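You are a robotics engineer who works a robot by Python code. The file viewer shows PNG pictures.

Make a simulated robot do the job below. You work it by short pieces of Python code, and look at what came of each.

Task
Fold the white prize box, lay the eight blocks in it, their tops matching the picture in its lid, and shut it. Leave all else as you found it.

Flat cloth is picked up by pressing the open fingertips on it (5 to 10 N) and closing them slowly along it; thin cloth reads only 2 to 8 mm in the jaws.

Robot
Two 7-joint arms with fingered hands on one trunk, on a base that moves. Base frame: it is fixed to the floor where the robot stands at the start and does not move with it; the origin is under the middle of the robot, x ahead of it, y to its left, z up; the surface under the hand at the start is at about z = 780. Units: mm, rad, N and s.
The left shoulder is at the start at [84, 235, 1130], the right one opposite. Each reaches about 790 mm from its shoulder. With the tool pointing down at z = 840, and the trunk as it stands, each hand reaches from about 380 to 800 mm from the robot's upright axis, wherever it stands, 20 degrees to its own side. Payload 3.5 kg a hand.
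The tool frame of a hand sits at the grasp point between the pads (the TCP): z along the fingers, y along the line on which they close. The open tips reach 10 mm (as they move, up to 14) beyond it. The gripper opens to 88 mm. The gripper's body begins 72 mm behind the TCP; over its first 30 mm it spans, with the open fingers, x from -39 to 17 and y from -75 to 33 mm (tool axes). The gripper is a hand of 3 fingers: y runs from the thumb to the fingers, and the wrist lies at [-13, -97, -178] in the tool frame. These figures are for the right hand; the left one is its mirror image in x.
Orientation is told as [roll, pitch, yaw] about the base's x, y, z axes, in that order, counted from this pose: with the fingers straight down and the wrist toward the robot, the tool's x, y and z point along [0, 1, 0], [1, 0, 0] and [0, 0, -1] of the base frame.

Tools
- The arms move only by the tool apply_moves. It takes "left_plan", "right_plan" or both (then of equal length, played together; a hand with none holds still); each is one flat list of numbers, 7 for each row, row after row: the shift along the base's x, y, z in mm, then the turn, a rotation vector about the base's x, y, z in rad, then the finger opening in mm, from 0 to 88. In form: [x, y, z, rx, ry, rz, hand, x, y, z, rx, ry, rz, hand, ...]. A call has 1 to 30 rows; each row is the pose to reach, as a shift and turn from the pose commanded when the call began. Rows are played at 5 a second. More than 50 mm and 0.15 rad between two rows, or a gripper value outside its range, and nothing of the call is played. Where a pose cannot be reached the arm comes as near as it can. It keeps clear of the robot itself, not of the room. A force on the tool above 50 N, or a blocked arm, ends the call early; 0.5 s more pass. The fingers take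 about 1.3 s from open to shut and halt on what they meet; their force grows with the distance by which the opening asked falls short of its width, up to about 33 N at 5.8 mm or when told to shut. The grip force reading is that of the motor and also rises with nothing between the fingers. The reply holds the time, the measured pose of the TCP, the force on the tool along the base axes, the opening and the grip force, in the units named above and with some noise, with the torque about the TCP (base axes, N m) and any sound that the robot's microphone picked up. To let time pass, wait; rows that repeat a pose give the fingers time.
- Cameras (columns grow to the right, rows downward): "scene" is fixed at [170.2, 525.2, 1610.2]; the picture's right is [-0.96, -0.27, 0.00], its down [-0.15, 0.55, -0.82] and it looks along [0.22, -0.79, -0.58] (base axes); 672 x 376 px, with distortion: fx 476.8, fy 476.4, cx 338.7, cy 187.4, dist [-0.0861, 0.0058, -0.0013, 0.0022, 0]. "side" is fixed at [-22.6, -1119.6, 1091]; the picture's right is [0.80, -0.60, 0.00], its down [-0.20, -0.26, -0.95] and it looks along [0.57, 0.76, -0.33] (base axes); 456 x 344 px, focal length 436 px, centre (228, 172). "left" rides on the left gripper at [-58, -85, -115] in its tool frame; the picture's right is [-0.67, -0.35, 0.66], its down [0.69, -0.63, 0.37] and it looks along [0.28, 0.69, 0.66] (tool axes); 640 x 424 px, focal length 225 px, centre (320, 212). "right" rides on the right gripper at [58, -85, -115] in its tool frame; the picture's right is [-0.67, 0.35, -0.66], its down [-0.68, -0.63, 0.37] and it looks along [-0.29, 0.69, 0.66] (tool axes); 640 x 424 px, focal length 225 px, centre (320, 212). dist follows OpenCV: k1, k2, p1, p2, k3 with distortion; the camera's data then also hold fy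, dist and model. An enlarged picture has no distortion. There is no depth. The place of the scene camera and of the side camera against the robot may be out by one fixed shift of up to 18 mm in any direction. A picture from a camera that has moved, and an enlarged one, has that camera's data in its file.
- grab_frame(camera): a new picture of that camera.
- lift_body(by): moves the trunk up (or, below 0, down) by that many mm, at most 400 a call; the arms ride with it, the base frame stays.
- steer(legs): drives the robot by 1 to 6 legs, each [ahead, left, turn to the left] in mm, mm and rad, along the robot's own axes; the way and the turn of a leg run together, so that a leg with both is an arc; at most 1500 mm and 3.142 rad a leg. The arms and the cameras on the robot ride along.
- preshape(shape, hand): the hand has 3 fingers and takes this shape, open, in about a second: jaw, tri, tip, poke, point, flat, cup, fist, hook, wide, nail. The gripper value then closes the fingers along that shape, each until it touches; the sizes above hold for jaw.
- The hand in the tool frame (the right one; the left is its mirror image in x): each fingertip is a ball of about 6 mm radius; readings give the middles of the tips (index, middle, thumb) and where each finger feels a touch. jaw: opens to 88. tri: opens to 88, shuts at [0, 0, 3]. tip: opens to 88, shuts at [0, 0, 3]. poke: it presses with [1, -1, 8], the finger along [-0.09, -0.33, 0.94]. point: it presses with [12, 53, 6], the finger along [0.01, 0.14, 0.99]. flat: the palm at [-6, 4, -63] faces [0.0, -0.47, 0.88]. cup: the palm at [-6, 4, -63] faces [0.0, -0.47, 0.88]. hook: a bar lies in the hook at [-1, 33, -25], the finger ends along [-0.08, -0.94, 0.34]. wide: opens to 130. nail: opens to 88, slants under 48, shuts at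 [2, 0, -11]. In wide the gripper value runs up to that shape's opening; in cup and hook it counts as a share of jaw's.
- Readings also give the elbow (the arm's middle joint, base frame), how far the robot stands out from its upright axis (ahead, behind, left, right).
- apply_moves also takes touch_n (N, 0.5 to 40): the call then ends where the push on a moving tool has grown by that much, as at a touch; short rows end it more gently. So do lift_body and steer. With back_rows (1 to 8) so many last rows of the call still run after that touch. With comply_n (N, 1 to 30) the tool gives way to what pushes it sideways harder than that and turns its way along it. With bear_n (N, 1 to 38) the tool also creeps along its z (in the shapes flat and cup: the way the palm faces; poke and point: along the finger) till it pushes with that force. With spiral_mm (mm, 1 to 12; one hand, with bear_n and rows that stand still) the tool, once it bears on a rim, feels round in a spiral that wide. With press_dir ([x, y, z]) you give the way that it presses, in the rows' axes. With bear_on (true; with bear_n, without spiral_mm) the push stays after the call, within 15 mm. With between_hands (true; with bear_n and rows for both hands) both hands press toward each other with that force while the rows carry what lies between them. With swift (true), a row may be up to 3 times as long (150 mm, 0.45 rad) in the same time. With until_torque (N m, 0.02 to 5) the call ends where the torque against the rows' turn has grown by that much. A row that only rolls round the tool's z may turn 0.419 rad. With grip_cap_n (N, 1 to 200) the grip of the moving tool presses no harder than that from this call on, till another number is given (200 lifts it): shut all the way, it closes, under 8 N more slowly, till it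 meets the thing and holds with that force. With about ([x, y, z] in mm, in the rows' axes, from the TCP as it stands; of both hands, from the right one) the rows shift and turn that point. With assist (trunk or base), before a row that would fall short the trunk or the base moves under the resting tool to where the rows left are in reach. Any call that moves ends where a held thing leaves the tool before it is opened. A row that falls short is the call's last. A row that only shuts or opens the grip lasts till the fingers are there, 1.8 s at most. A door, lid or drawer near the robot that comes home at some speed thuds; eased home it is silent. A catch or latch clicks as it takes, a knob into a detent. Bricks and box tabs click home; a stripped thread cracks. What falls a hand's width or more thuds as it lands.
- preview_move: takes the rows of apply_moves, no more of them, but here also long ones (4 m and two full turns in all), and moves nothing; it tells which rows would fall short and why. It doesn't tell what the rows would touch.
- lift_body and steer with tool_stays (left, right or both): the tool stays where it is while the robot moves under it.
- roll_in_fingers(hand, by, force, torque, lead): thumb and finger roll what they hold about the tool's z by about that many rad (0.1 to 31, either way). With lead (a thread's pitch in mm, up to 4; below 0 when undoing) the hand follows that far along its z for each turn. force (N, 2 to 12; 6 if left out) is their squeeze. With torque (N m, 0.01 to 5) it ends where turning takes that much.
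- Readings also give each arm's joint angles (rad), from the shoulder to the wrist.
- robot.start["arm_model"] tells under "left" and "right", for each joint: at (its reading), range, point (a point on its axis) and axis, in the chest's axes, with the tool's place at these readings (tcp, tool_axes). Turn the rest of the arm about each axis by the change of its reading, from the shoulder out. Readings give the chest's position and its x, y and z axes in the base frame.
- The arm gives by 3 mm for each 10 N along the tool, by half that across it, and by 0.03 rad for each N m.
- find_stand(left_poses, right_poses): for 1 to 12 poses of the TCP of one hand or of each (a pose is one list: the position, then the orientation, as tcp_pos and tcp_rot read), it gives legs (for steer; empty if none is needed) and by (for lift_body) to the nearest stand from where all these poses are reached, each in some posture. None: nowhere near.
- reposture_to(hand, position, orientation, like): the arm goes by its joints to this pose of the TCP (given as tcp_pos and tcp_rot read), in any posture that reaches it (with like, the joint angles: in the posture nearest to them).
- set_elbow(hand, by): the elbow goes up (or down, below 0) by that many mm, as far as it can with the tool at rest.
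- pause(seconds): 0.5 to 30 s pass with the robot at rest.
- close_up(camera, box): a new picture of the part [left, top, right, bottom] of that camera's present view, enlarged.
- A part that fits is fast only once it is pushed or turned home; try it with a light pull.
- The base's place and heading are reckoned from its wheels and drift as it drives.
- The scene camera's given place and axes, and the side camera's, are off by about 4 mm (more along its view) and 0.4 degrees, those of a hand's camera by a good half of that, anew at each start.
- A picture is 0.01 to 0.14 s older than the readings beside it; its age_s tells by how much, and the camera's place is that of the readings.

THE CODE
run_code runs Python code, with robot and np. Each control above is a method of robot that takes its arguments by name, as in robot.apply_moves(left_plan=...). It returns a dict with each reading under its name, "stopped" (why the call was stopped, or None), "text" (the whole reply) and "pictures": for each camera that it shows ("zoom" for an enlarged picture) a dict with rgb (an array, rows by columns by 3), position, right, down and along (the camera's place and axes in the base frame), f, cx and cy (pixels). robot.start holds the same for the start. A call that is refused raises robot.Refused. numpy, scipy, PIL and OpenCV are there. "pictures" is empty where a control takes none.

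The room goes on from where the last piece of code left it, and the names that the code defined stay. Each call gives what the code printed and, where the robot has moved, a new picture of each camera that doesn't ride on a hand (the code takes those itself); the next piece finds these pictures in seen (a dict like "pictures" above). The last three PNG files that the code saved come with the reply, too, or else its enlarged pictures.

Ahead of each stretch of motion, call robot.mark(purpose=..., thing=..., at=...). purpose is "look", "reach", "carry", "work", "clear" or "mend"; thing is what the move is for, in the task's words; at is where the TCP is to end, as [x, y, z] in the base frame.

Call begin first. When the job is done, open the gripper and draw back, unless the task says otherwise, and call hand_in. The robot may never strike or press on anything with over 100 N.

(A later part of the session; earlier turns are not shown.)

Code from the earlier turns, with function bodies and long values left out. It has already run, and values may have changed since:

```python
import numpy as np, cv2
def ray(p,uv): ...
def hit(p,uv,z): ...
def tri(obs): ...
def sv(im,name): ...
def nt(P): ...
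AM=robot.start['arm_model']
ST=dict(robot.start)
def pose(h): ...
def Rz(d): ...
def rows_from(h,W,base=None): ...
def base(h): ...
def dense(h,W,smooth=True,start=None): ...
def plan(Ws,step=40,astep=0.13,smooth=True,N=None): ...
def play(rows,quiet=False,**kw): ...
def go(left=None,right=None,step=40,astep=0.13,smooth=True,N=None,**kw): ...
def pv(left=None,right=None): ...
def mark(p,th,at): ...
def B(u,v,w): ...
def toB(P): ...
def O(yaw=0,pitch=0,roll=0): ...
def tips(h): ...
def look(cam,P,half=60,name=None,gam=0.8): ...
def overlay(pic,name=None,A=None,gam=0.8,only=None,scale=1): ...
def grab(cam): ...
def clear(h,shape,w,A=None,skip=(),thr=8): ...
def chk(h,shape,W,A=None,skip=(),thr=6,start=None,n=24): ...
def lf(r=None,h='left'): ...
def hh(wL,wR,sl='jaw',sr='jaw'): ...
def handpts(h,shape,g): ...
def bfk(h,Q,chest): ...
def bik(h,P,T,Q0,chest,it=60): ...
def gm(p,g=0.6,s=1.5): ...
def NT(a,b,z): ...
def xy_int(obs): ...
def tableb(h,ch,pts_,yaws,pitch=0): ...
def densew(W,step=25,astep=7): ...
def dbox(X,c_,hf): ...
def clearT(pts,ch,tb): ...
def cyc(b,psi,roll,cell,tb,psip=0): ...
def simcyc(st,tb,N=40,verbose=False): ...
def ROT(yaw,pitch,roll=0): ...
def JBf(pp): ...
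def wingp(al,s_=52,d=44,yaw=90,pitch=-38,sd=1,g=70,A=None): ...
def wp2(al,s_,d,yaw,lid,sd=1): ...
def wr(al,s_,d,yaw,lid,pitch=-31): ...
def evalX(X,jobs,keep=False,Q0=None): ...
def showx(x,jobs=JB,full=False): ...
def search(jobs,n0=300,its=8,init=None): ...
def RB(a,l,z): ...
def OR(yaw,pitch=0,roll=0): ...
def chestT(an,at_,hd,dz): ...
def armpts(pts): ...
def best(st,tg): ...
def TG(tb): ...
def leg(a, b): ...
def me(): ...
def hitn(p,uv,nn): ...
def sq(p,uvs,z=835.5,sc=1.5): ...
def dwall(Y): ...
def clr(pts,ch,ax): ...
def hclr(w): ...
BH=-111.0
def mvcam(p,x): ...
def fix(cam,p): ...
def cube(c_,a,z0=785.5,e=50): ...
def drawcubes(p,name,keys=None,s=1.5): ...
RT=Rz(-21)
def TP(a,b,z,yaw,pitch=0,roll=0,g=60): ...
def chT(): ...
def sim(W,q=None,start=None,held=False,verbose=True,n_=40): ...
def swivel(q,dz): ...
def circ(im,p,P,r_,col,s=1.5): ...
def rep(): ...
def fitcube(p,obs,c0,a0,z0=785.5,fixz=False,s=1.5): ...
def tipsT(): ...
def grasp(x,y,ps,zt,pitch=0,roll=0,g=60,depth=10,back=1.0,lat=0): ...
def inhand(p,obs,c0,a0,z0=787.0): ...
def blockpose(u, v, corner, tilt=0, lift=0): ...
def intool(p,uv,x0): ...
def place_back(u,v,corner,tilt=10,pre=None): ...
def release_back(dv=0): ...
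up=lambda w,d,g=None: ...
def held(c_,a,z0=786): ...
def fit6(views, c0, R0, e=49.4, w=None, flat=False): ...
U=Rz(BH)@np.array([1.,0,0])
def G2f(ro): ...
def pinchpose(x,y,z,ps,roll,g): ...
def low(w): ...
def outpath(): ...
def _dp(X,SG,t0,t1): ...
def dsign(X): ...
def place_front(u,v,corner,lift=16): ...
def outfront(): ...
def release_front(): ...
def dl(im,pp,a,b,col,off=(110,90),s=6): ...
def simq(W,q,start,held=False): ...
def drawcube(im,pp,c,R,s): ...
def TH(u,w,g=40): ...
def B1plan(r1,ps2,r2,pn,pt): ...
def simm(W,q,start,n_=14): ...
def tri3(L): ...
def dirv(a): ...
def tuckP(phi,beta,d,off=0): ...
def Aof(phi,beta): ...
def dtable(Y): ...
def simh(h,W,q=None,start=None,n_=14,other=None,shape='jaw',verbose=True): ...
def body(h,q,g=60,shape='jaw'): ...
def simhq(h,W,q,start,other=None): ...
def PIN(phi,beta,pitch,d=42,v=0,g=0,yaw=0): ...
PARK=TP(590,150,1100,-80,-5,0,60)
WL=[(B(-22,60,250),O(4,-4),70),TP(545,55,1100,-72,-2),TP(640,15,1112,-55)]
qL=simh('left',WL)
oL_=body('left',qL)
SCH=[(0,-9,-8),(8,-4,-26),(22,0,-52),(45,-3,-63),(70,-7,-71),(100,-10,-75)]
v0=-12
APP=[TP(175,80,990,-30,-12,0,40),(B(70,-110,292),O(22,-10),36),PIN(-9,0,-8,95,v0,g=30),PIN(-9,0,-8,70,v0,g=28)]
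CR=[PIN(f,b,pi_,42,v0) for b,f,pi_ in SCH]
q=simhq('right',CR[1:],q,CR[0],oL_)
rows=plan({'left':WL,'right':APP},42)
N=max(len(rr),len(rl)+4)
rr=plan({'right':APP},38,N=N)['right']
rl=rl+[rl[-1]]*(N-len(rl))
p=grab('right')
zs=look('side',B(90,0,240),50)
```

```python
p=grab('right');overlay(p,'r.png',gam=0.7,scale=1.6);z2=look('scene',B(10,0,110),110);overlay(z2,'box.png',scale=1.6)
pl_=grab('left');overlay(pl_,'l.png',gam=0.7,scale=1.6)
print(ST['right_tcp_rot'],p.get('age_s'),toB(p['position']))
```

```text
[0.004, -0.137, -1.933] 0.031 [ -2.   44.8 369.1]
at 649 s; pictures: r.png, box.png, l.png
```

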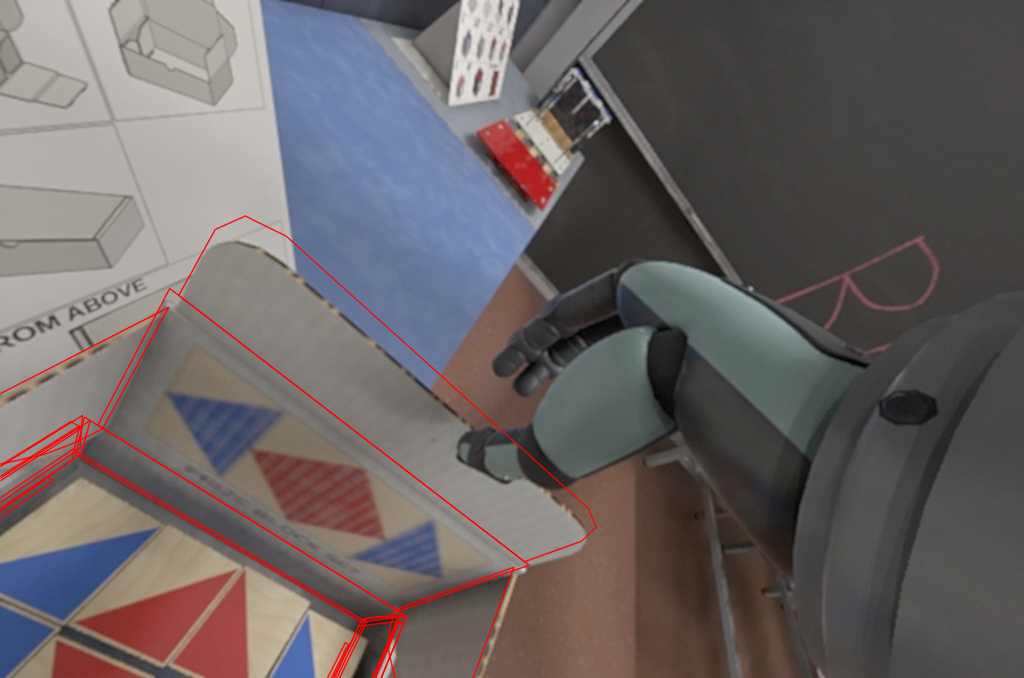

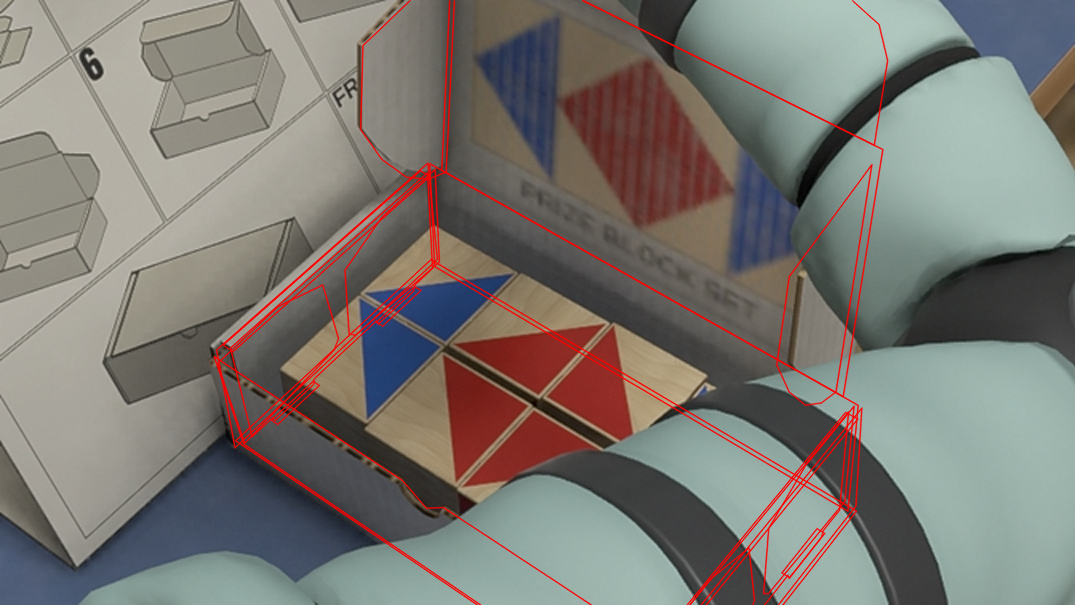

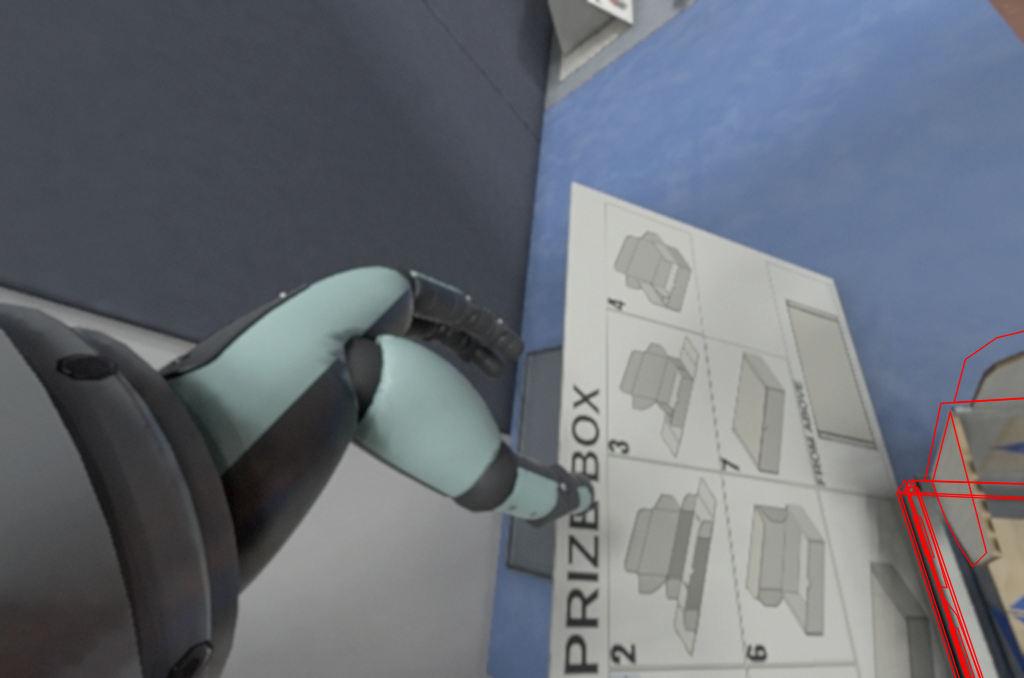

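```python
X,res=tri([(p,np.array((170,302))/1.6),(pl_,np.array((953,407))/1.6)]);print('crease L',toB(X),res)
def hitv(pp,uv,v):
    o,d=ray(pp,np.array(uv));s=(v-toB(o)[1])/(Rz(-BH)@d)[1];return toB(o+s*d)
print('crease L',hitv(p,np.array((170,302))/1.6,109.5),'crease R',hitv(p,np.array((527,570))/1.6,-109.5))
for uv in((245,243),(430,392),(575,515)): print([toB(hit(p,np.array(uv)/1.6,780+w_)) for w_ in(255,258)])
print([toB(hit(pl_,np.array((1020,352))/1.6,780+w_)) for w_ in(255,258)])
print('hinge',[toB(hit(p,np.array(uv)/1.6,780+69.5)) for uv in((100,435),(395,617))])
```

```text
crease L [ 86.9 108.5 193.9] [0.7, 0.7]
crease L [ 87.3 109.5 191.8] crease R [  84.6 -109.5  199.7]
[array([ 86.2,  92.6, 255. ]), array([ 83.9,  91.4, 258. ])]
[array([ 90.1,  11.6, 255. ]), array([ 87.7,  12.5, 258. ])]
[array([ 91.7, -82. , 255. ]), array([ 89.2, -78.6, 258. ])]
[array([ 90.3,  99.5, 255. ]), array([ 89.3, 100.3, 258. ])]
hinge [array([ 64.8, 107. ,  69.5]), array([  64.2, -111.3,   69.5])]
at 649 s; pictures: none, as the robot has not moved
```

```python
Hh=np.array([68.0,67.5])
w0=PIN(-8.3,3.5,-8,42,v0,g=22);print(toB(w0[0]))
r=go(right=[PIN(-8.3,3.5,-8,60,v0,g=26),w0],step=12,touch_n=3,quiet=True)
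if not r['stopped']: r=play({'right':[(w0[0],w0[1],0)]},grip_cap_n=30)
print(toB(pose('right')[0]),tips('right'),lf(h='right'))
p=grab('right');sv(gm(p,0.7,1.5),'r.png')
```

```text
[ 89.6 -11.  239.5]
t 652.8 stopped: None
  right [357.1, -146.1, 1020.9] [0.004, -0.136, -1.932] F [-0.2, 0.6, -0.4] w 0.0 gf 29.7
  | left_mean force: [-0.2, 0.13, 0.11]
  | right_mean force: [0.14, 0.0, 0.28]
  | right_touch: [[5.4, 2.1, 1.8], [-11.3, 2.3, 1.8], [-0.7, -0.6, 1.6]]
  | right joints allow a turn about the tool's z of: [0.698, -2.793]
  | stops so far: 1, the hardest at 51 N
[ 88.4 -10.8 240.9] [[ 94.3  -5.6 239.1]
 [ 93.6 -23.1 238. ]
 [ 84.2 -11.  238.7]] (array([-0.5, -0.4, -0.4]), array([ 0.01, -0.02, -0.02]))
at 653 s; pictures: scene, side, r.png
```

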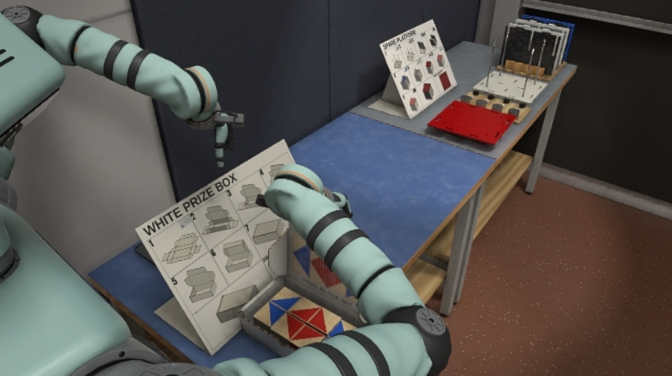

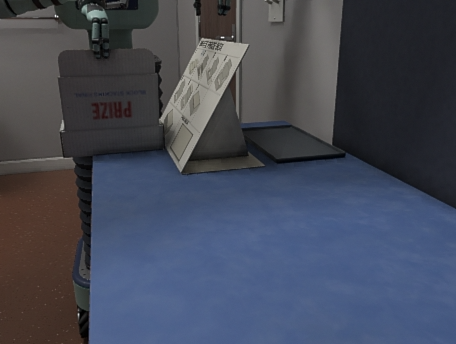

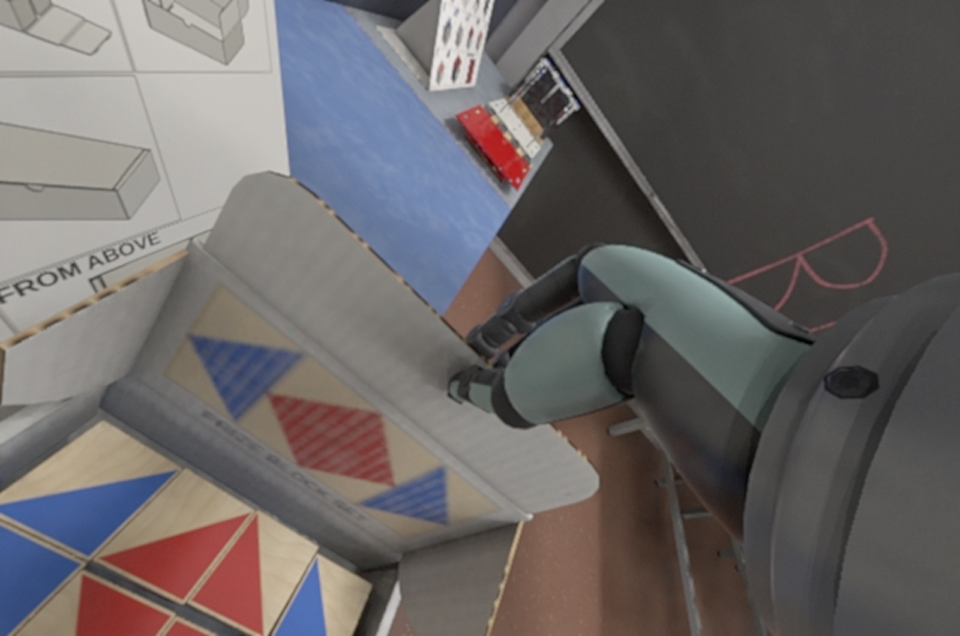

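```python
SCH=[(3.5,-8.3,-8),(9,-4,-26),(15,-1.5,-40),(24,0,-52),(35,-1,-59),(45,-3,-63),(58,-5,-67),(70,-7,-71),(85,-9,-73),(102,-10,-75)]
CR=[PIN(f,b,pi_,43,v0) for b,f,pi_ in SCH]
mark('work','tuck flap',CR[-1][0])
r=go(right=CR[1:6],step=10,astep=0.09,touch_n=22)
print(toB(pose('right')[0]),toB(CR[5][0]),tips('right'),lf(h='right'))
p=grab('right');overlay(p,'r.png',A=Aof(-3,45),gam=0.7,scale=1.6,only=['tuck','lid','back','outL']);zs=look('side',B(60,0,130),80);overlay(zs,'side.png',A=Aof(-3,45),scale=1.6,only=['tuck','lid','back'])
```

```text
t 655.5 stopped: None
  right [373.7, -101.2, 1012.8] [0.001, -1.092, -1.933] F [0.8, 1.2, 2.7] w 0.0 gf 30.3
  | right_touch: [[6.0, 11.0, -8.0], [-7.9, 3.6, 1.4], [1.1, -0.4, 2.6]]
  | right joints allow a turn about the tool's z of: [1.222, -2.618]
  | stops so far: 1, the hardest at 51 N
[ 40.6 -11.4 232.8] [ 43.3 -11.  229.1] [[ 46.7  -7.  237.9]
 [ 47.6 -19.5 236.5]
 [ 40.  -10.1 228.6]] (array([-1.4,  0.3,  2.7]), array([-0.  ,  0.22, -0.03]))
at 656 s; pictures: scene, side, r.png, side.png
```

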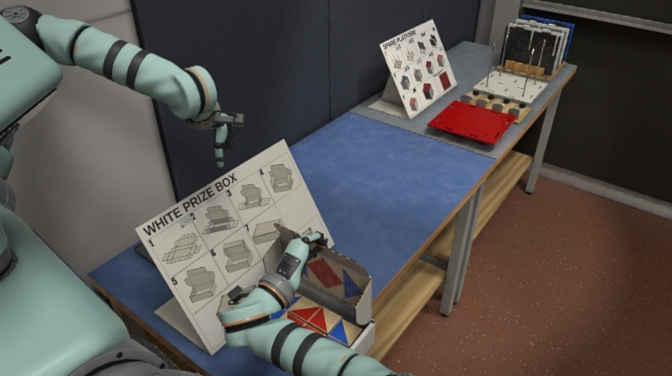

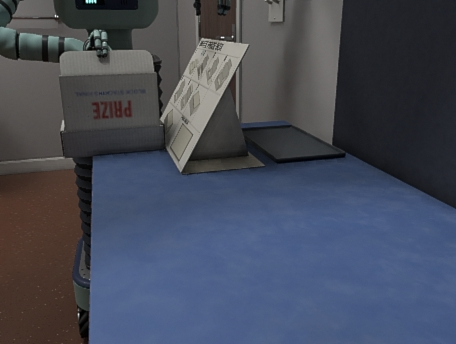

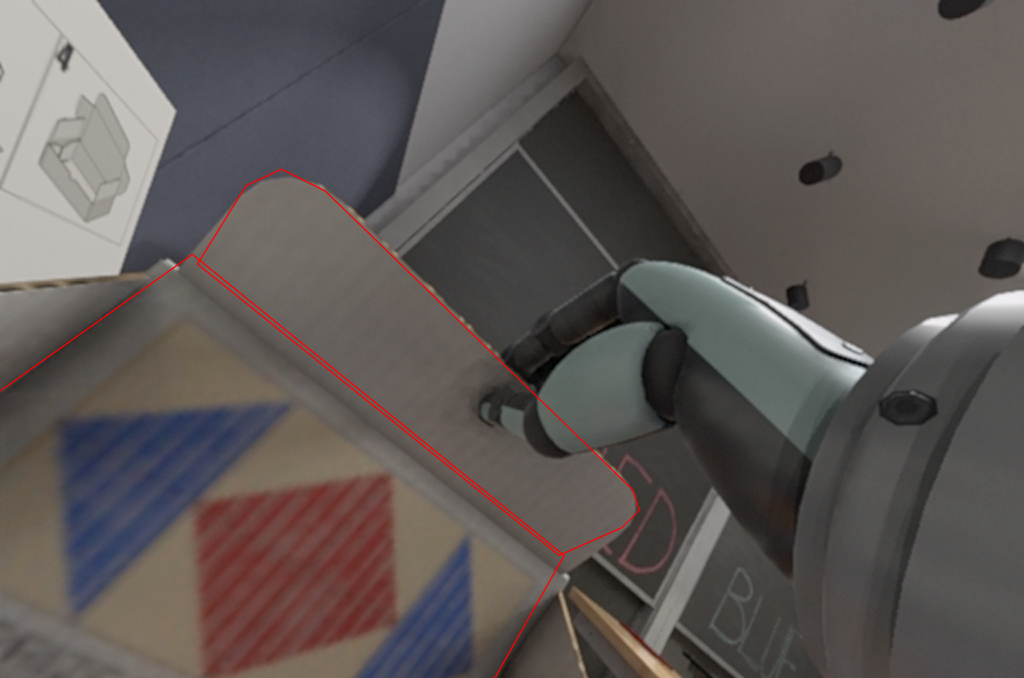

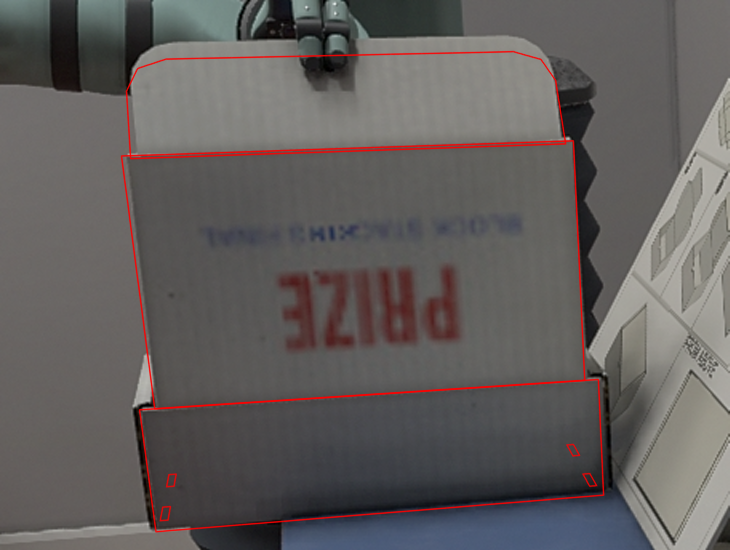

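```python
r=go(right=CR[6:],step=7,astep=0.09,touch_n=22)
print(toB(pose('right')[0]),toB(CR[-1][0]),tips('right'),lf(h='right'),np.round(ST['right_joint angles'],2))
p=grab('right');overlay(p,'r.png',A=Aof(-10,102),gam=0.7,scale=1.6,only=['tuck','lid','back','outL']);zs=look('side',B(60,0,130),80);overlay(zs,'side.png',A=Aof(-10,102),scale=1.6,only=['tuck','lid','back'])
z2=look('scene',B(40,0,150),80);overlay(z2,'box.png',A=Aof(-10,102),scale=1.6,only=['tuck','lid','back','outR'])
```

```text
t 657.4 stopped: None
  right [375.3, -102.5, 978.4] [-0.017, -1.312, -1.911] F [0.8, 1.3, 6.0] w 0.0 gf 29.9
  | right_touch: [[4.8, 2.8, 3.5], [-10.8, 3.2, 4.2], [0.7, -1.3, 1.0]]
  | right joints allow a turn about the tool's z of: [1.047, -2.443]
  | stops so far: 1, the hardest at 51 N
[ 41.2  -9.4 198.4] [ 44.4 -11.  193.3] [[ 44.8  -4.5 202.5]
 [ 45.4 -20.1 203.6]
 [ 41.7  -9.3 193.6]] (array([-1.5,  0.3,  6. ]), array([-0.03, -0.09,  0.01])) [ 0.88  0.42 -1.57  1.67 -0.48 -2.    2.54]
at 657 s; pictures: scene, side, r.png, side.png, box.png
```

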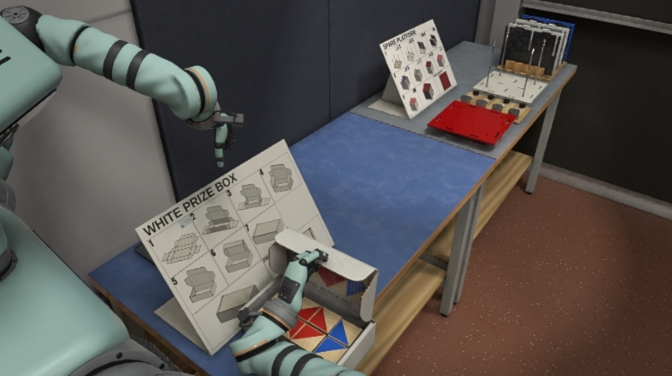

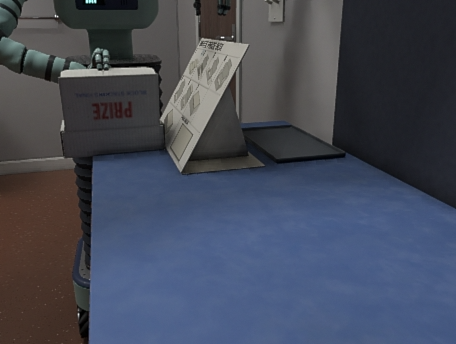

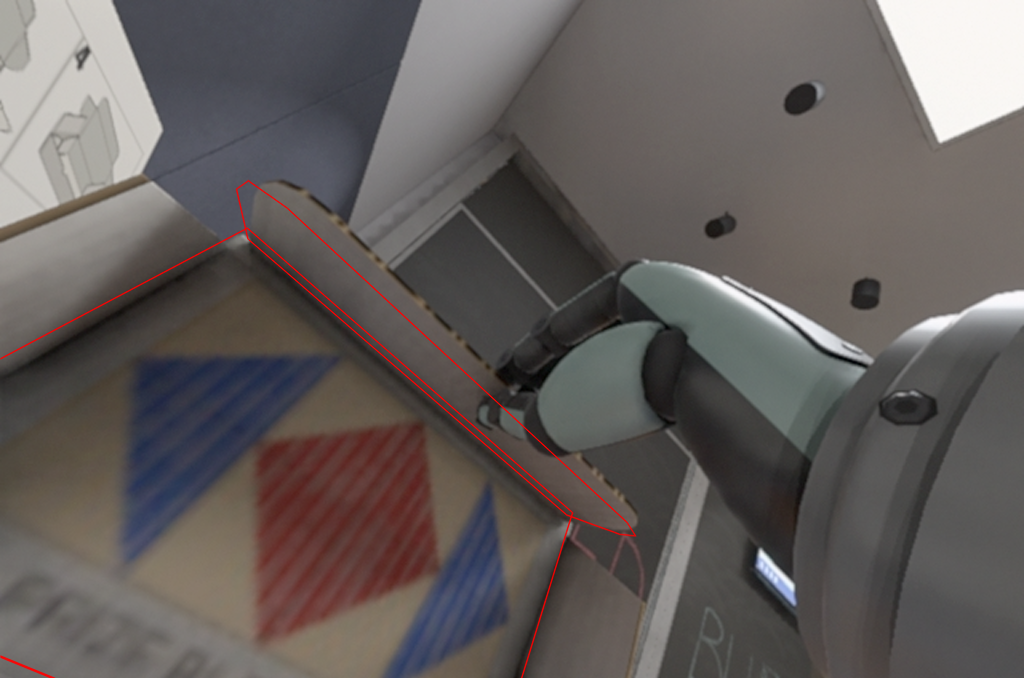

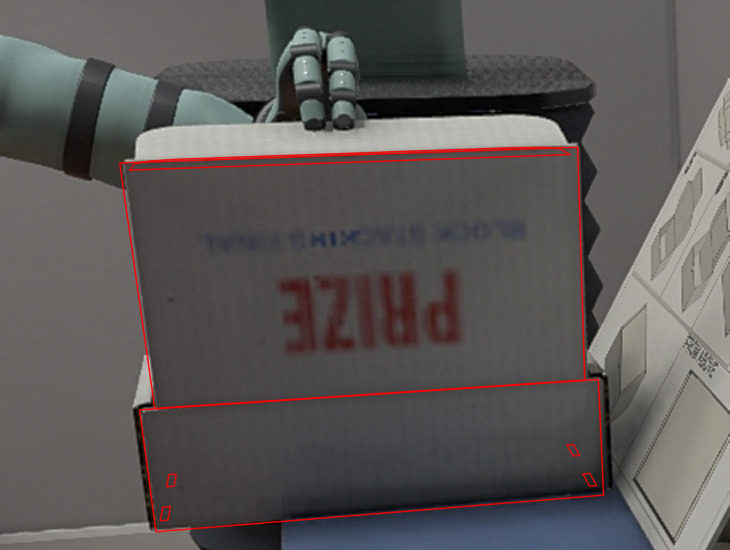

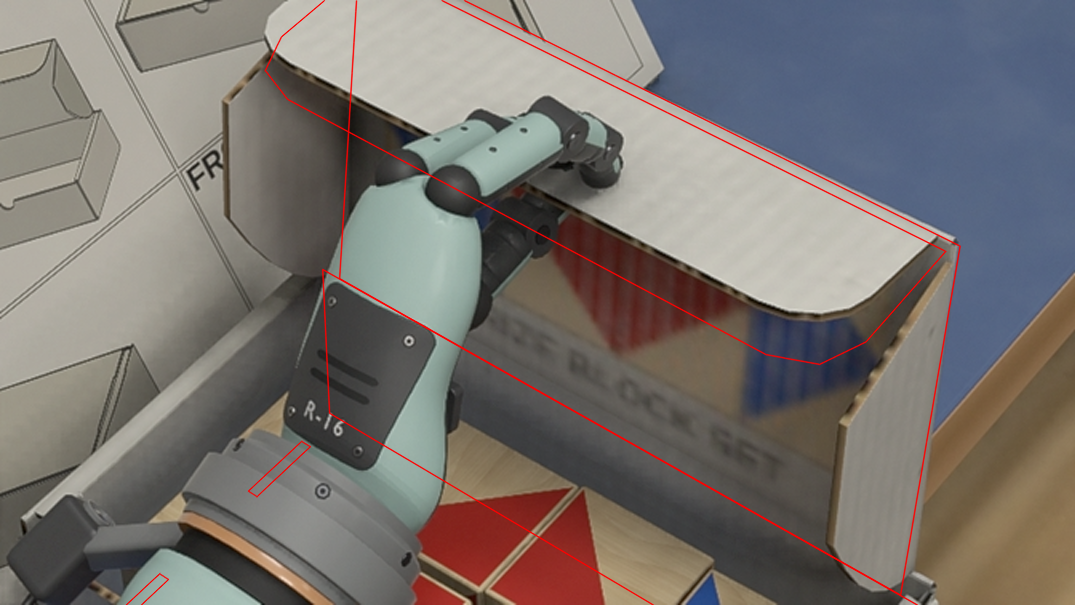

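```python
pb,Rb_=base('right')
r=play({'right':[(pb+[0,0,-d]+U*d*0.1,Rb_,0) for d in(5,10,14)]},touch_n=10)
print(toB(pose('right')[0]),lf(h='right'))
z2=look('scene',B(40,0,150),80);overlay(z2,'box.png',A=Aof(-10,102),scale=1.6,only=['tuck','lid','back','outR'])
def THF(phi,beta,pitch,d=42,g=52,v=v0,off=7.9):
    q=tuckP(phi,beta,d,off);R=O(0,pitch);return (B(q[0],v,q[1])-R@np.array([0,-(g/2+6),2.6]),R,g)
pb,Rb_=base('right')
Wr=[(pb+[0,0,6],Rb_,24),(pb-12*U+[0,0,20],O(0,-72),44),(B(-8,v0,240),O(0,-58),52),(B(30,v0,272),O(0,-28),52),THF(-8,55,5,off=26)]
for w in Wr: print(toB(w[0]),clear('right','jaw',w,Aof(-8,62),thr=10),clear('right','jaw',w,Aof(-8,50),thr=10))
q=simh('right',Wr,other=body('left',ST['left_joint angles']))
```

```text
t 658.3 stopped: None
  right [373.1, -105.4, 966.4] [-0.04, -1.326, -1.9] F [0.3, -0.3, 9.2] w 0.0 gf 29.7
  | right_touch: [[5.6, 2.2, 2.8], [-13.5, 2.9, 8.1], [1.6, -2.6, 0.0]]
  | right joints allow a turn about the tool's z of: [1.047, -2.443]
  | stops so far: 1, the hardest at 51 N
[ 44.7 -10.4 186.4] (array([0.2, 0.4, 9.2]), array([-0.17, -0.32, -0.08]))
[ 45.8 -11.  185.3] {'tuck/ix0': 3, 'tuck/ix1': 2, 'tuck/ix2': 6, 'tuck/md0': 3, 'tuck/md1': 2, 'tuck/md2': 6} {}
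[ 33.8 -11.  199.3] {'tuck/ix0': -6, 'tuck/ix1': 1, 'tuck/md0': -6, 'tuck/md1': 1} {'tuck/ix0': 4, 'tuck/ix1': 6, 'tuck/md0': 4, 'tuck/md1': 6}
[ -8. -12. 240.] {} {}
[ 30. -12. 272.] {} {}
[105.  -12.  242.2] {} {}
armsign own handsign table other wall [143.  -7. 104.  78.  84. 511.] err 0.000 mg 0.31 j6 1.98 [ 1.1   0.3  -0.69  1.5   1.19 -2.05  1.59] elbow [ 156.  216. 1105.]
at 658 s; pictures: scene, side, box.png
```

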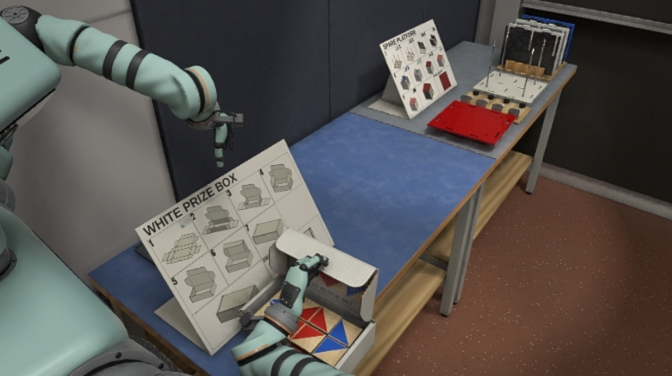

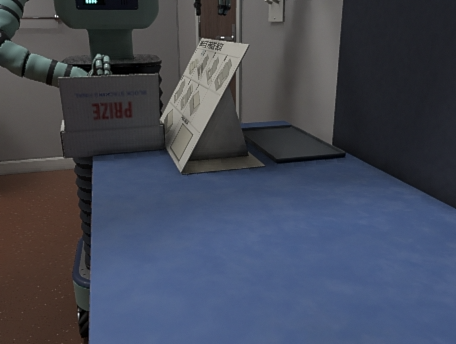

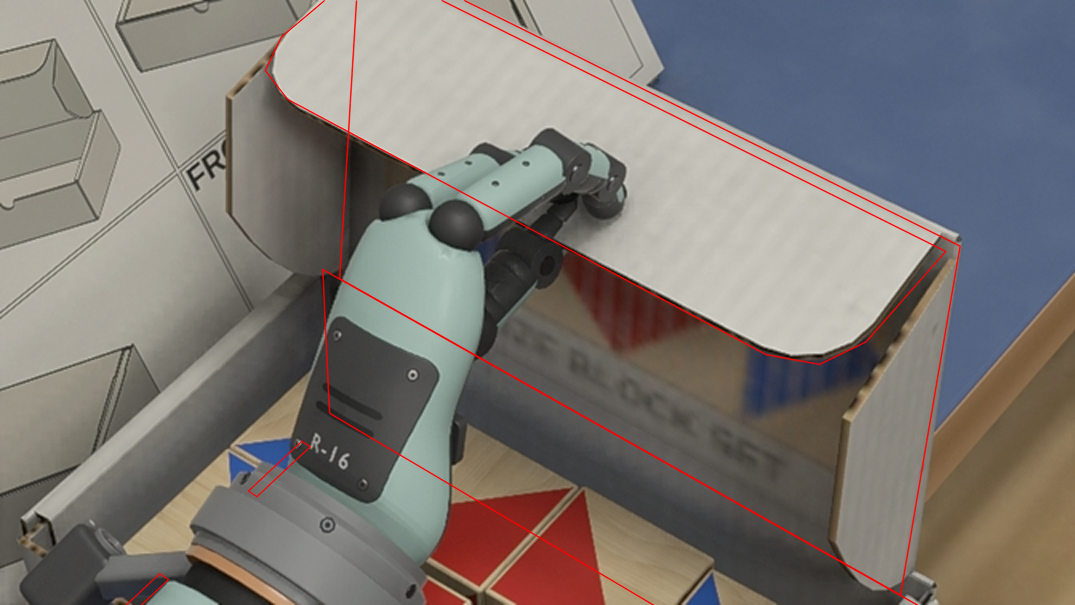

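```python
Wr=[(pb+[0,0,8],Rb_,22),(B(36,v0,206),O(0,-64),42),(B(30,v0,228),O(0,-48),52),(B(36,v0,256),O(0,-28),52),(B(68,v0,268),O(0,-8),52),THF(-8,55,5,off=26)]
for w in Wr: print(toB(w[0]),clear('right','jaw',w,Aof(-8,62),thr=10),clear('right','jaw',w,Aof(-8,50),thr=10))
q=simh('right',Wr,other=body('left',ST['left_joint angles']));print(pv(right=Wr))
mark('reach','tuck flap',Wr[-1][0])
r=go(right=Wr,step=22,astep=0.13)
print(toB(pose('right')[0]),tips('right'),np.round(ST['right_joint angles'],2))
p=grab('right');overlay(p,'r.png',A=Aof(-8,58),gam=0.7,scale=1.6,only=['tuck','lid','back','outL','wingL','wingR']);zs=look('side',B(60,0,130),80);overlay(zs,'side.png',A=Aof(-8,58),scale=1.6,only=['tuck','lid','back'])
pl_=grab('left');overlay(pl_,'l.png',A=Aof(-8,58),gam=0.7,scale=1.6,only=['tuck','lid','wingL'])
```

```text
[ 45.8 -11.  187.3] {'tuck/ix0': 2, 'tuck/ix1': 1, 'tuck/ix2': 6, 'tuck/md0': 2, 'tuck/md1': 1, 'tuck/md2': 6} {}
[ 36. -12. 206.] {'tuck/ix0': -2, 'tuck/ix1': 5, 'tuck/md0': -2, 'tuck/md1': 5} {'tuck/ix0': -4, 'tuck/ix1': -1, 'tuck/md0': -4, 'tuck/md1': -1}
[ 30. -12. 228.] {} {'tuck/ix0': 3, 'tuck/md0': 3}
[ 36. -12. 256.] {} {}
[ 68. -12. 268.] {} {}
[105.  -12.  242.2] {} {}
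armsign own handsign table other wall [143.  23. 104.  78.  82. 518.] err 0.000 mg 0.40 j6 1.94 [ 1.14  0.34 -0.76  1.5   1.23 -2.01  1.61] elbow [ 148.  212. 1117.]
['every row is in reach']
t 661.7 stopped: None
  right [350.4, -161.3, 1022.2] [0.002, 0.087, -1.934] F [-0.2, 0.2, 1.1] w 51.6 gf 0.1
  | right joints allow a turn about the tool's z of: [0.873, -1.92]
  | stops so far: 1, the hardest at 51 N
[105.  -11.6 242.2] [[136.1  -6.5 237. ]
 [136.6 -20.  237. ]
 [ 72.2 -11.5 243.5]] [ 1.14  0.35 -0.76  1.52  1.24 -2.02  1.63]
at 662 s; pictures: scene, side, r.png, side.png, l.png
```

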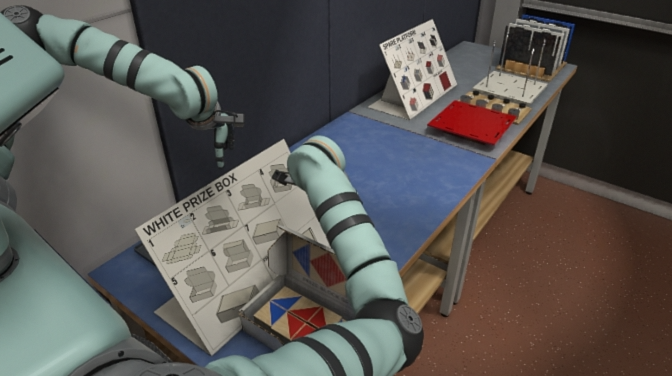

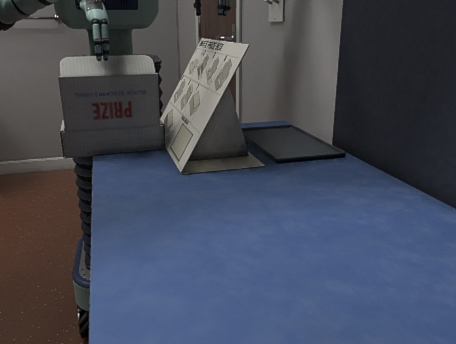

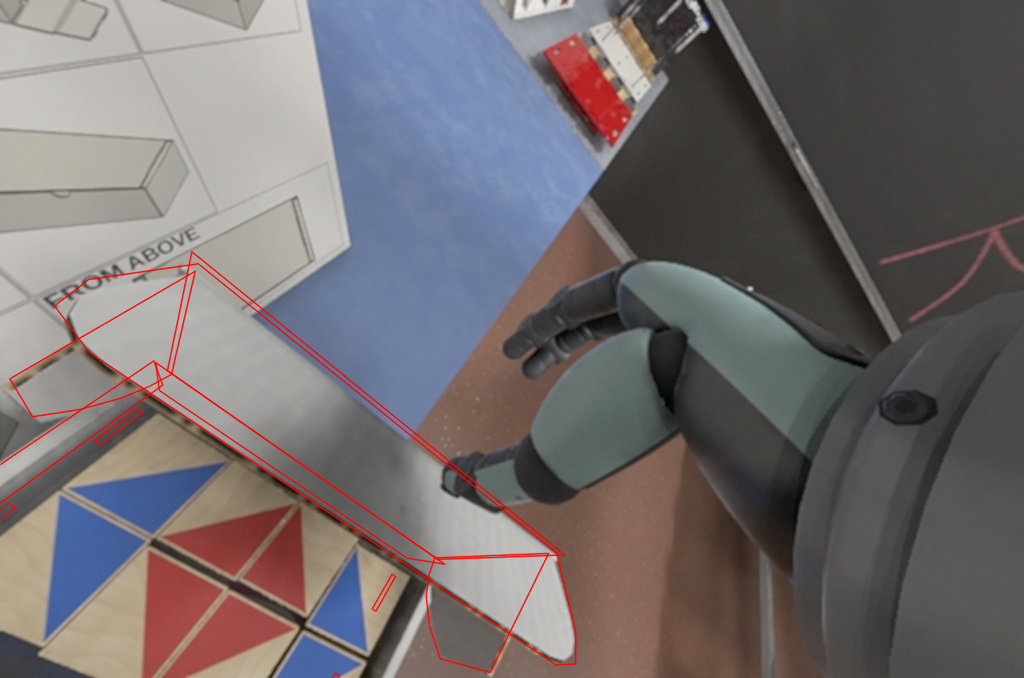

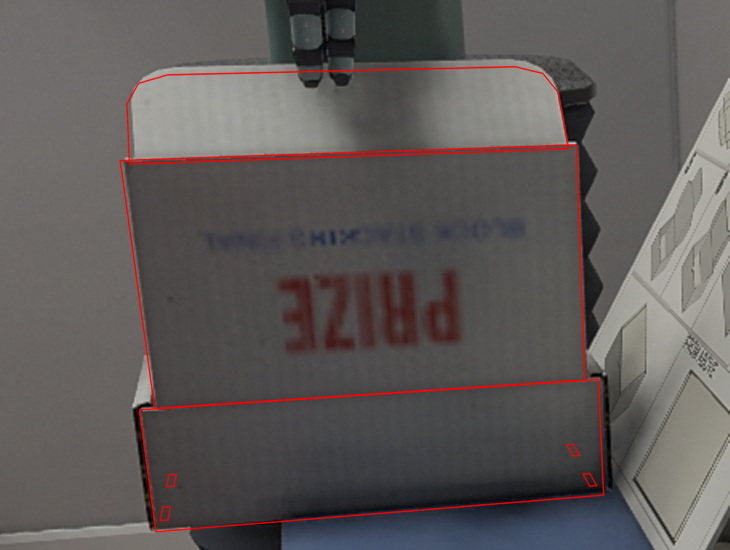

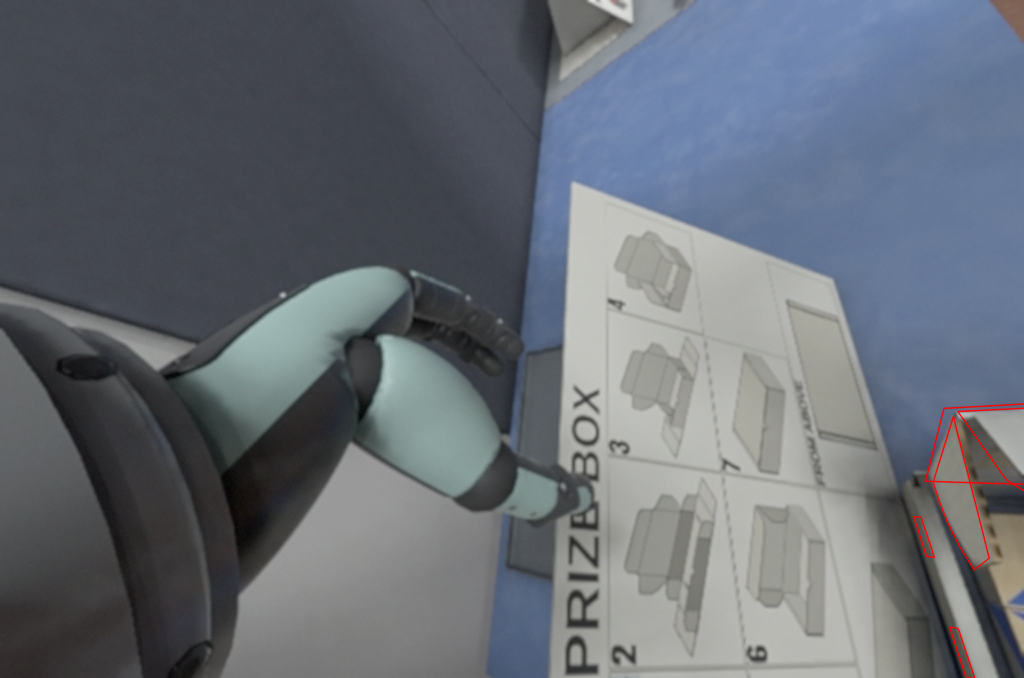

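```python
from scipy.optimize import brentq
v0=-2
def CL(phi,beta,d=42,g=52,pmax=10,gap=0.0):
    T=tuckP(phi,beta,d,7.9);nl=dirv(phi-90);sep=g+12
    f=lambda pi_:(T+sep*np.array([np.cos(np.radians(pi_)),-np.sin(np.radians(pi_))])-Hh)@nl-7.9-gap
    try: pi_=brentq(f,-phi+5,-phi+89)
    except Exception: pi_=99
    return THF(phi,beta,min(pi_,pmax),d,g,v0),pi_
S1=[(-7,56),(3,66),(9,78),(14,86),(22,87),(30,88)]
S2=[(38,90),(46,94),(53,99),(59,103)]
S3=[(62,103),(65,102),(68,100)]
for f,b in S1+S2+S3:
    w,pi_=CL(f,b);print(f,b,round(pi_,1),toB(w[0]),'tip',tuckP(f,b,62.5).round(1),clear('right','jaw',w,Aof(f,b),thr=3))
W1=[CL(*a)[0] for a in S1]
q=simh('right',W1+[CL(*a)[0] for a in S2+S3],other=body('left',ST['left_joint angles']),n_=25)
mark('work','lid',CL(*S3[-1])[0][0])
r=go(right=W1,step=11,astep=0.09,touch_n=12)
print(toB(pose('right')[0]),tips('right'),lf(h='right'))
A=Aof(30,88)
p=grab('right');overlay(p,'r.png',A=A,gam=0.7,scale=1.6,only=['tuck','lid','back','outL','wingL','wingR','front']);z2=look('scene',B(0,0,110),100);overlay(z2,'box.png',A=A,scale=1.6,only=['tuck','lid','back','outR','outL'])
pl_=grab('left');overlay(pl_,'l.png',A=A,gam=0.7,scale=1.6,only=['tuck','lid','wingL'])
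```

```text
-7 56 60.2 [ 89.1  -2.  225.6] tip [ 36.5 236. ] {'tuck/th0': -1}
3 66 44.7 [ 56.9  -2.  215.3] tip [  2.9 218.2] {'tuck/th0': -1}
9 78 33.3 [ 38.3  -2.  201.5] tip [-14.5 197.7] {'tuck/th0': 0}
14 86 25.7 [ 26.1  -2.  189.7] tip [-24.6 181.3] {'tuck/th0': 0}
22 87 17.4 [  9.5  -2.  177.4] tip [-39.2 166.3] {'tuck/th0': 0}
30 88 9.2 [ -5.   -2.  163.5] tip [-51.4 149.4] {'lid/ix0': -2, 'lid/md0': -2, 'tuck/th0': 1}
38 90 0.8 [-17.   -2.  151.3] tip [-60.4 130.3] {'lid/ix0': -2, 'lid/md0': -2, 'tuck/th0': 1}
46 94 -7.9 [-26.1  -2.  136.6] tip [-64.6 108.9] {'lid/ix0': -2, 'lid/md0': -2, 'tuck/th0': 1}
53 99 -15.3 [-31.1  -2.  122.4] tip [-64.   89.6] {'lid/ix0': -2, 'lid/md0': -2, 'tuck/th0': 2}
59 103 -21.2 [-33.8  -2.  110.2] tip [-61.5  74.2] {'lid/ix0': -2, 'lid/md0': -2, 'tuck/th0': 2}
62 103 -24.2 [-35.9  -2.  104.8] tip [-61.6  67.5] {'lid/ix0': -2, 'lid/md0': -2, 'tuck/th0': 2}
65 102 -27.3 [-38.4  -2.   99.6] tip [-62.5  60.9] {'lid/ix0': -2, 'lid/md0': -2, 'tuck/th0': 2}
68 100 -30.3 [-41.3  -2.   94.6] tip [-64.1  54.5] {'lid/ix0': -2, 'lid/md0': -2, 'tuck/th0': 2}
armsign own handsign table other wall [177. -25. 115.  69.  84. 507.] err 0.000 mg 0.48 j6 1.93 [ 0.71  0.44 -1.44  1.96  0.12 -1.93  2.23] elbow [  96.  306. 1009.]
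t 667.8 stopped: None
  right [398.1, -61.0, 945.9] [0.0, 0.162, -1.934] F [-0.1, -0.4, 3.2] w 51.2 gf 0.1
  | right_touch: [-, -, [-0.3, -30.3, 7.0]]
  | right joints allow a turn about the tool's z of: [0.524, -2.967]
  | stops so far: 1, the hardest at 51 N
[ -5.7  -3.  165.9] [[ 24.9   2.1 158.4]
 [ 25.4 -11.4 158.4]
 [-38.3  -2.9 169.6]] (array([0.4, 0. , 3.2]), array([0.01, 0.1 , 0.01]))
at 668 s; pictures: scene, side, r.png, box.png, l.png
```

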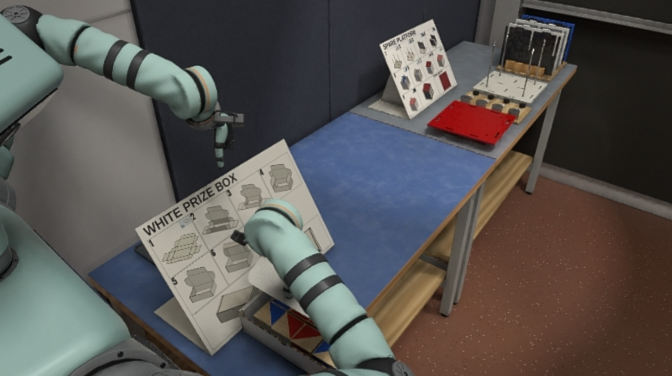

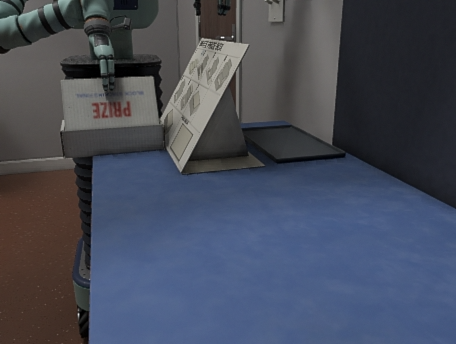

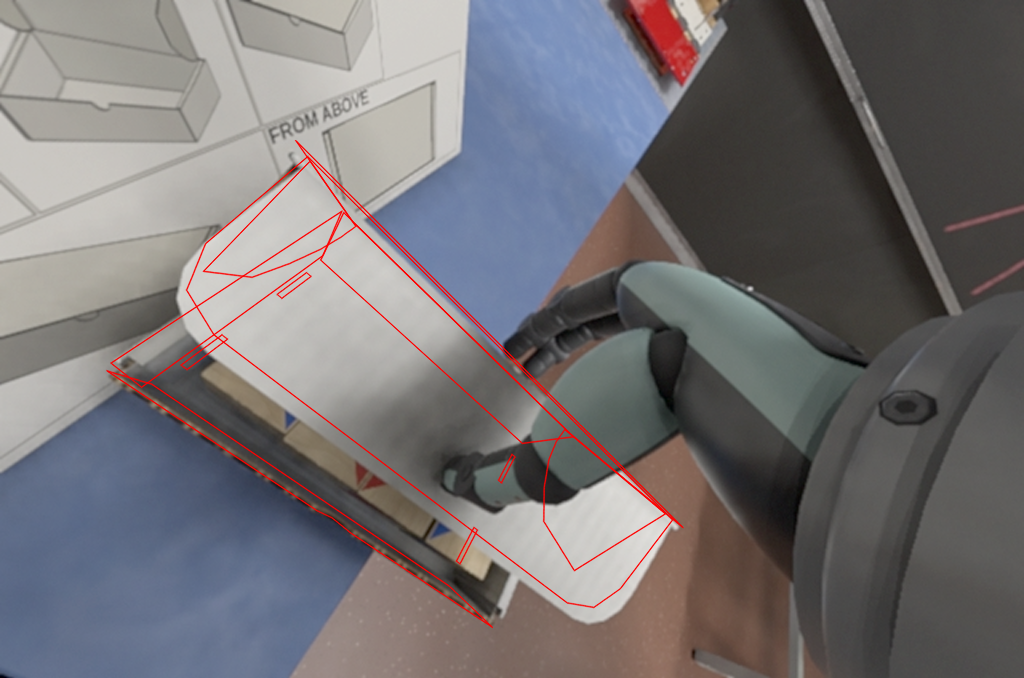

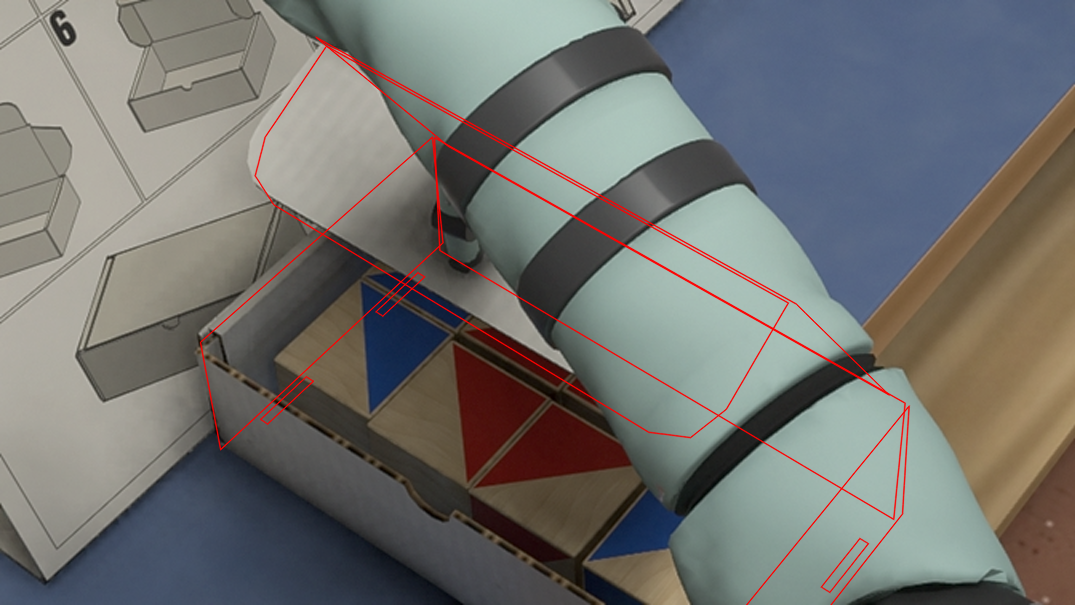

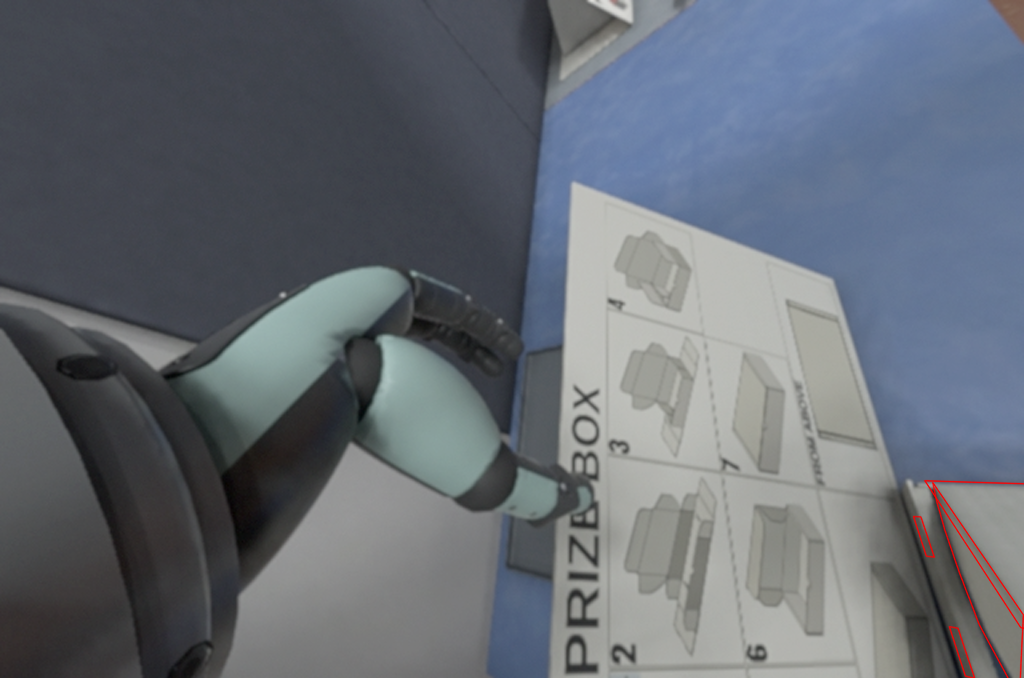

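```python
W2=[CL(*a)[0] for a in S2+S3]
print(pv(right=W2))
q=simhq('right',W2,np.array(ST['right_joint angles']),W1[-1])
print(ST.get('trunk_travel'),[k for k in ST if not k.startswith(('left','right'))])
print(robot.preview_move(right_plan=rows_from('right',W2,base('right')))['text'][:1500])
```

```text
['every row is in reach']
armsign own handsign table other wall [233. 113. 171. 140. 999. 520.] err 0.000 mg 0.55 j6 2.11 [ 0.84  0.4  -1.    1.96  1.02 -2.11  1.96] elbow [ 113.  267. 1042.]
armsign own handsign table other wall [218.  74. 157. 122. 999. 511.] err 0.000 mg 0.49 j6 2.04 [ 0.79  0.42 -1.12  2.02  0.77 -2.04  2.01] elbow [ 104.  280. 1031.]
armsign own handsign table other wall [203.  35. 142. 104. 999. 507.] err 0.000 mg 0.48 j6 1.98 [ 0.77  0.44 -1.23  2.03  0.55 -1.98  2.06] elbow [  98.  289. 1025.]
armsign own handsign table other wall [192.   7. 131.  89. 999. 506.] err 0.000 mg 0.48 j6 1.94 [ 0.75  0.45 -1.32  2.01  0.37 -1.94  2.12] elbow [  96.  295. 1020.]
armsign own handsign table other wall [187.  -6. 125.  82. 999. 507.] err 0.000 mg 0.50 j6 1.93 [ 0.74  0.45 -1.37  2.    0.29 -1.93  2.16] elbow [  95.  298. 1018.]
armsign own handsign table other wall [182. -16. 120.  75. 999. 507.] err 0.000 mg 0.51 j6 1.93 [ 0.73  0.44 -1.41  1.98  0.21 -1.93  2.2 ] elbow [  96.  302. 1014.]
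armsign own handsign table other wall [177. -25. 115.  69. 999. 508.] err 0.000 mg 0.53 j6 1.93 [ 0.72  0.44 -1.45  1.96  0.13 -1.93  2.23] elbow [  96.  305. 1011.]
None ['stopped', 'text', 'time_s', 'trunk travel left (down, up)', 'robot x, y, heading', 'stands out', 'chest position', 'chest axes', 'pictures', 'arm_model', 'stopped in row 4 (right hand)', 'stopped in row 7 (right hand)', 'stopped in row 5 (right hand)', 'stopped in row 9 (right hand)', 'stops so far', 'stopped in row 4 (left hand)', 'stopped in row 10 (left hand)', 'stopped in row 8 (right hand)', 'stopped in row 12 (left hand)', 'stopped in row 3 (left hand)', 'heard', 'stopped in row 7 (left hand)', 'stopped in row 8 (left hand)', 'stopped in row 2 (right hand)', 'the right forearm leant on something, up to 5 N', 'the right forearm leant on something, up to 6 N', 'cut short', 'stopped in row 6 (left hand)', 'stopped in row 5 (left hand)']
every row is in reach
right fingertips at the last pose, as now bent (base frame): [[407.0, -57.0, 889.0], [394.0, -52.0, 889.0], [422.0, -2.0, 857.0]]
at 668 s; pictures: scene, side
```

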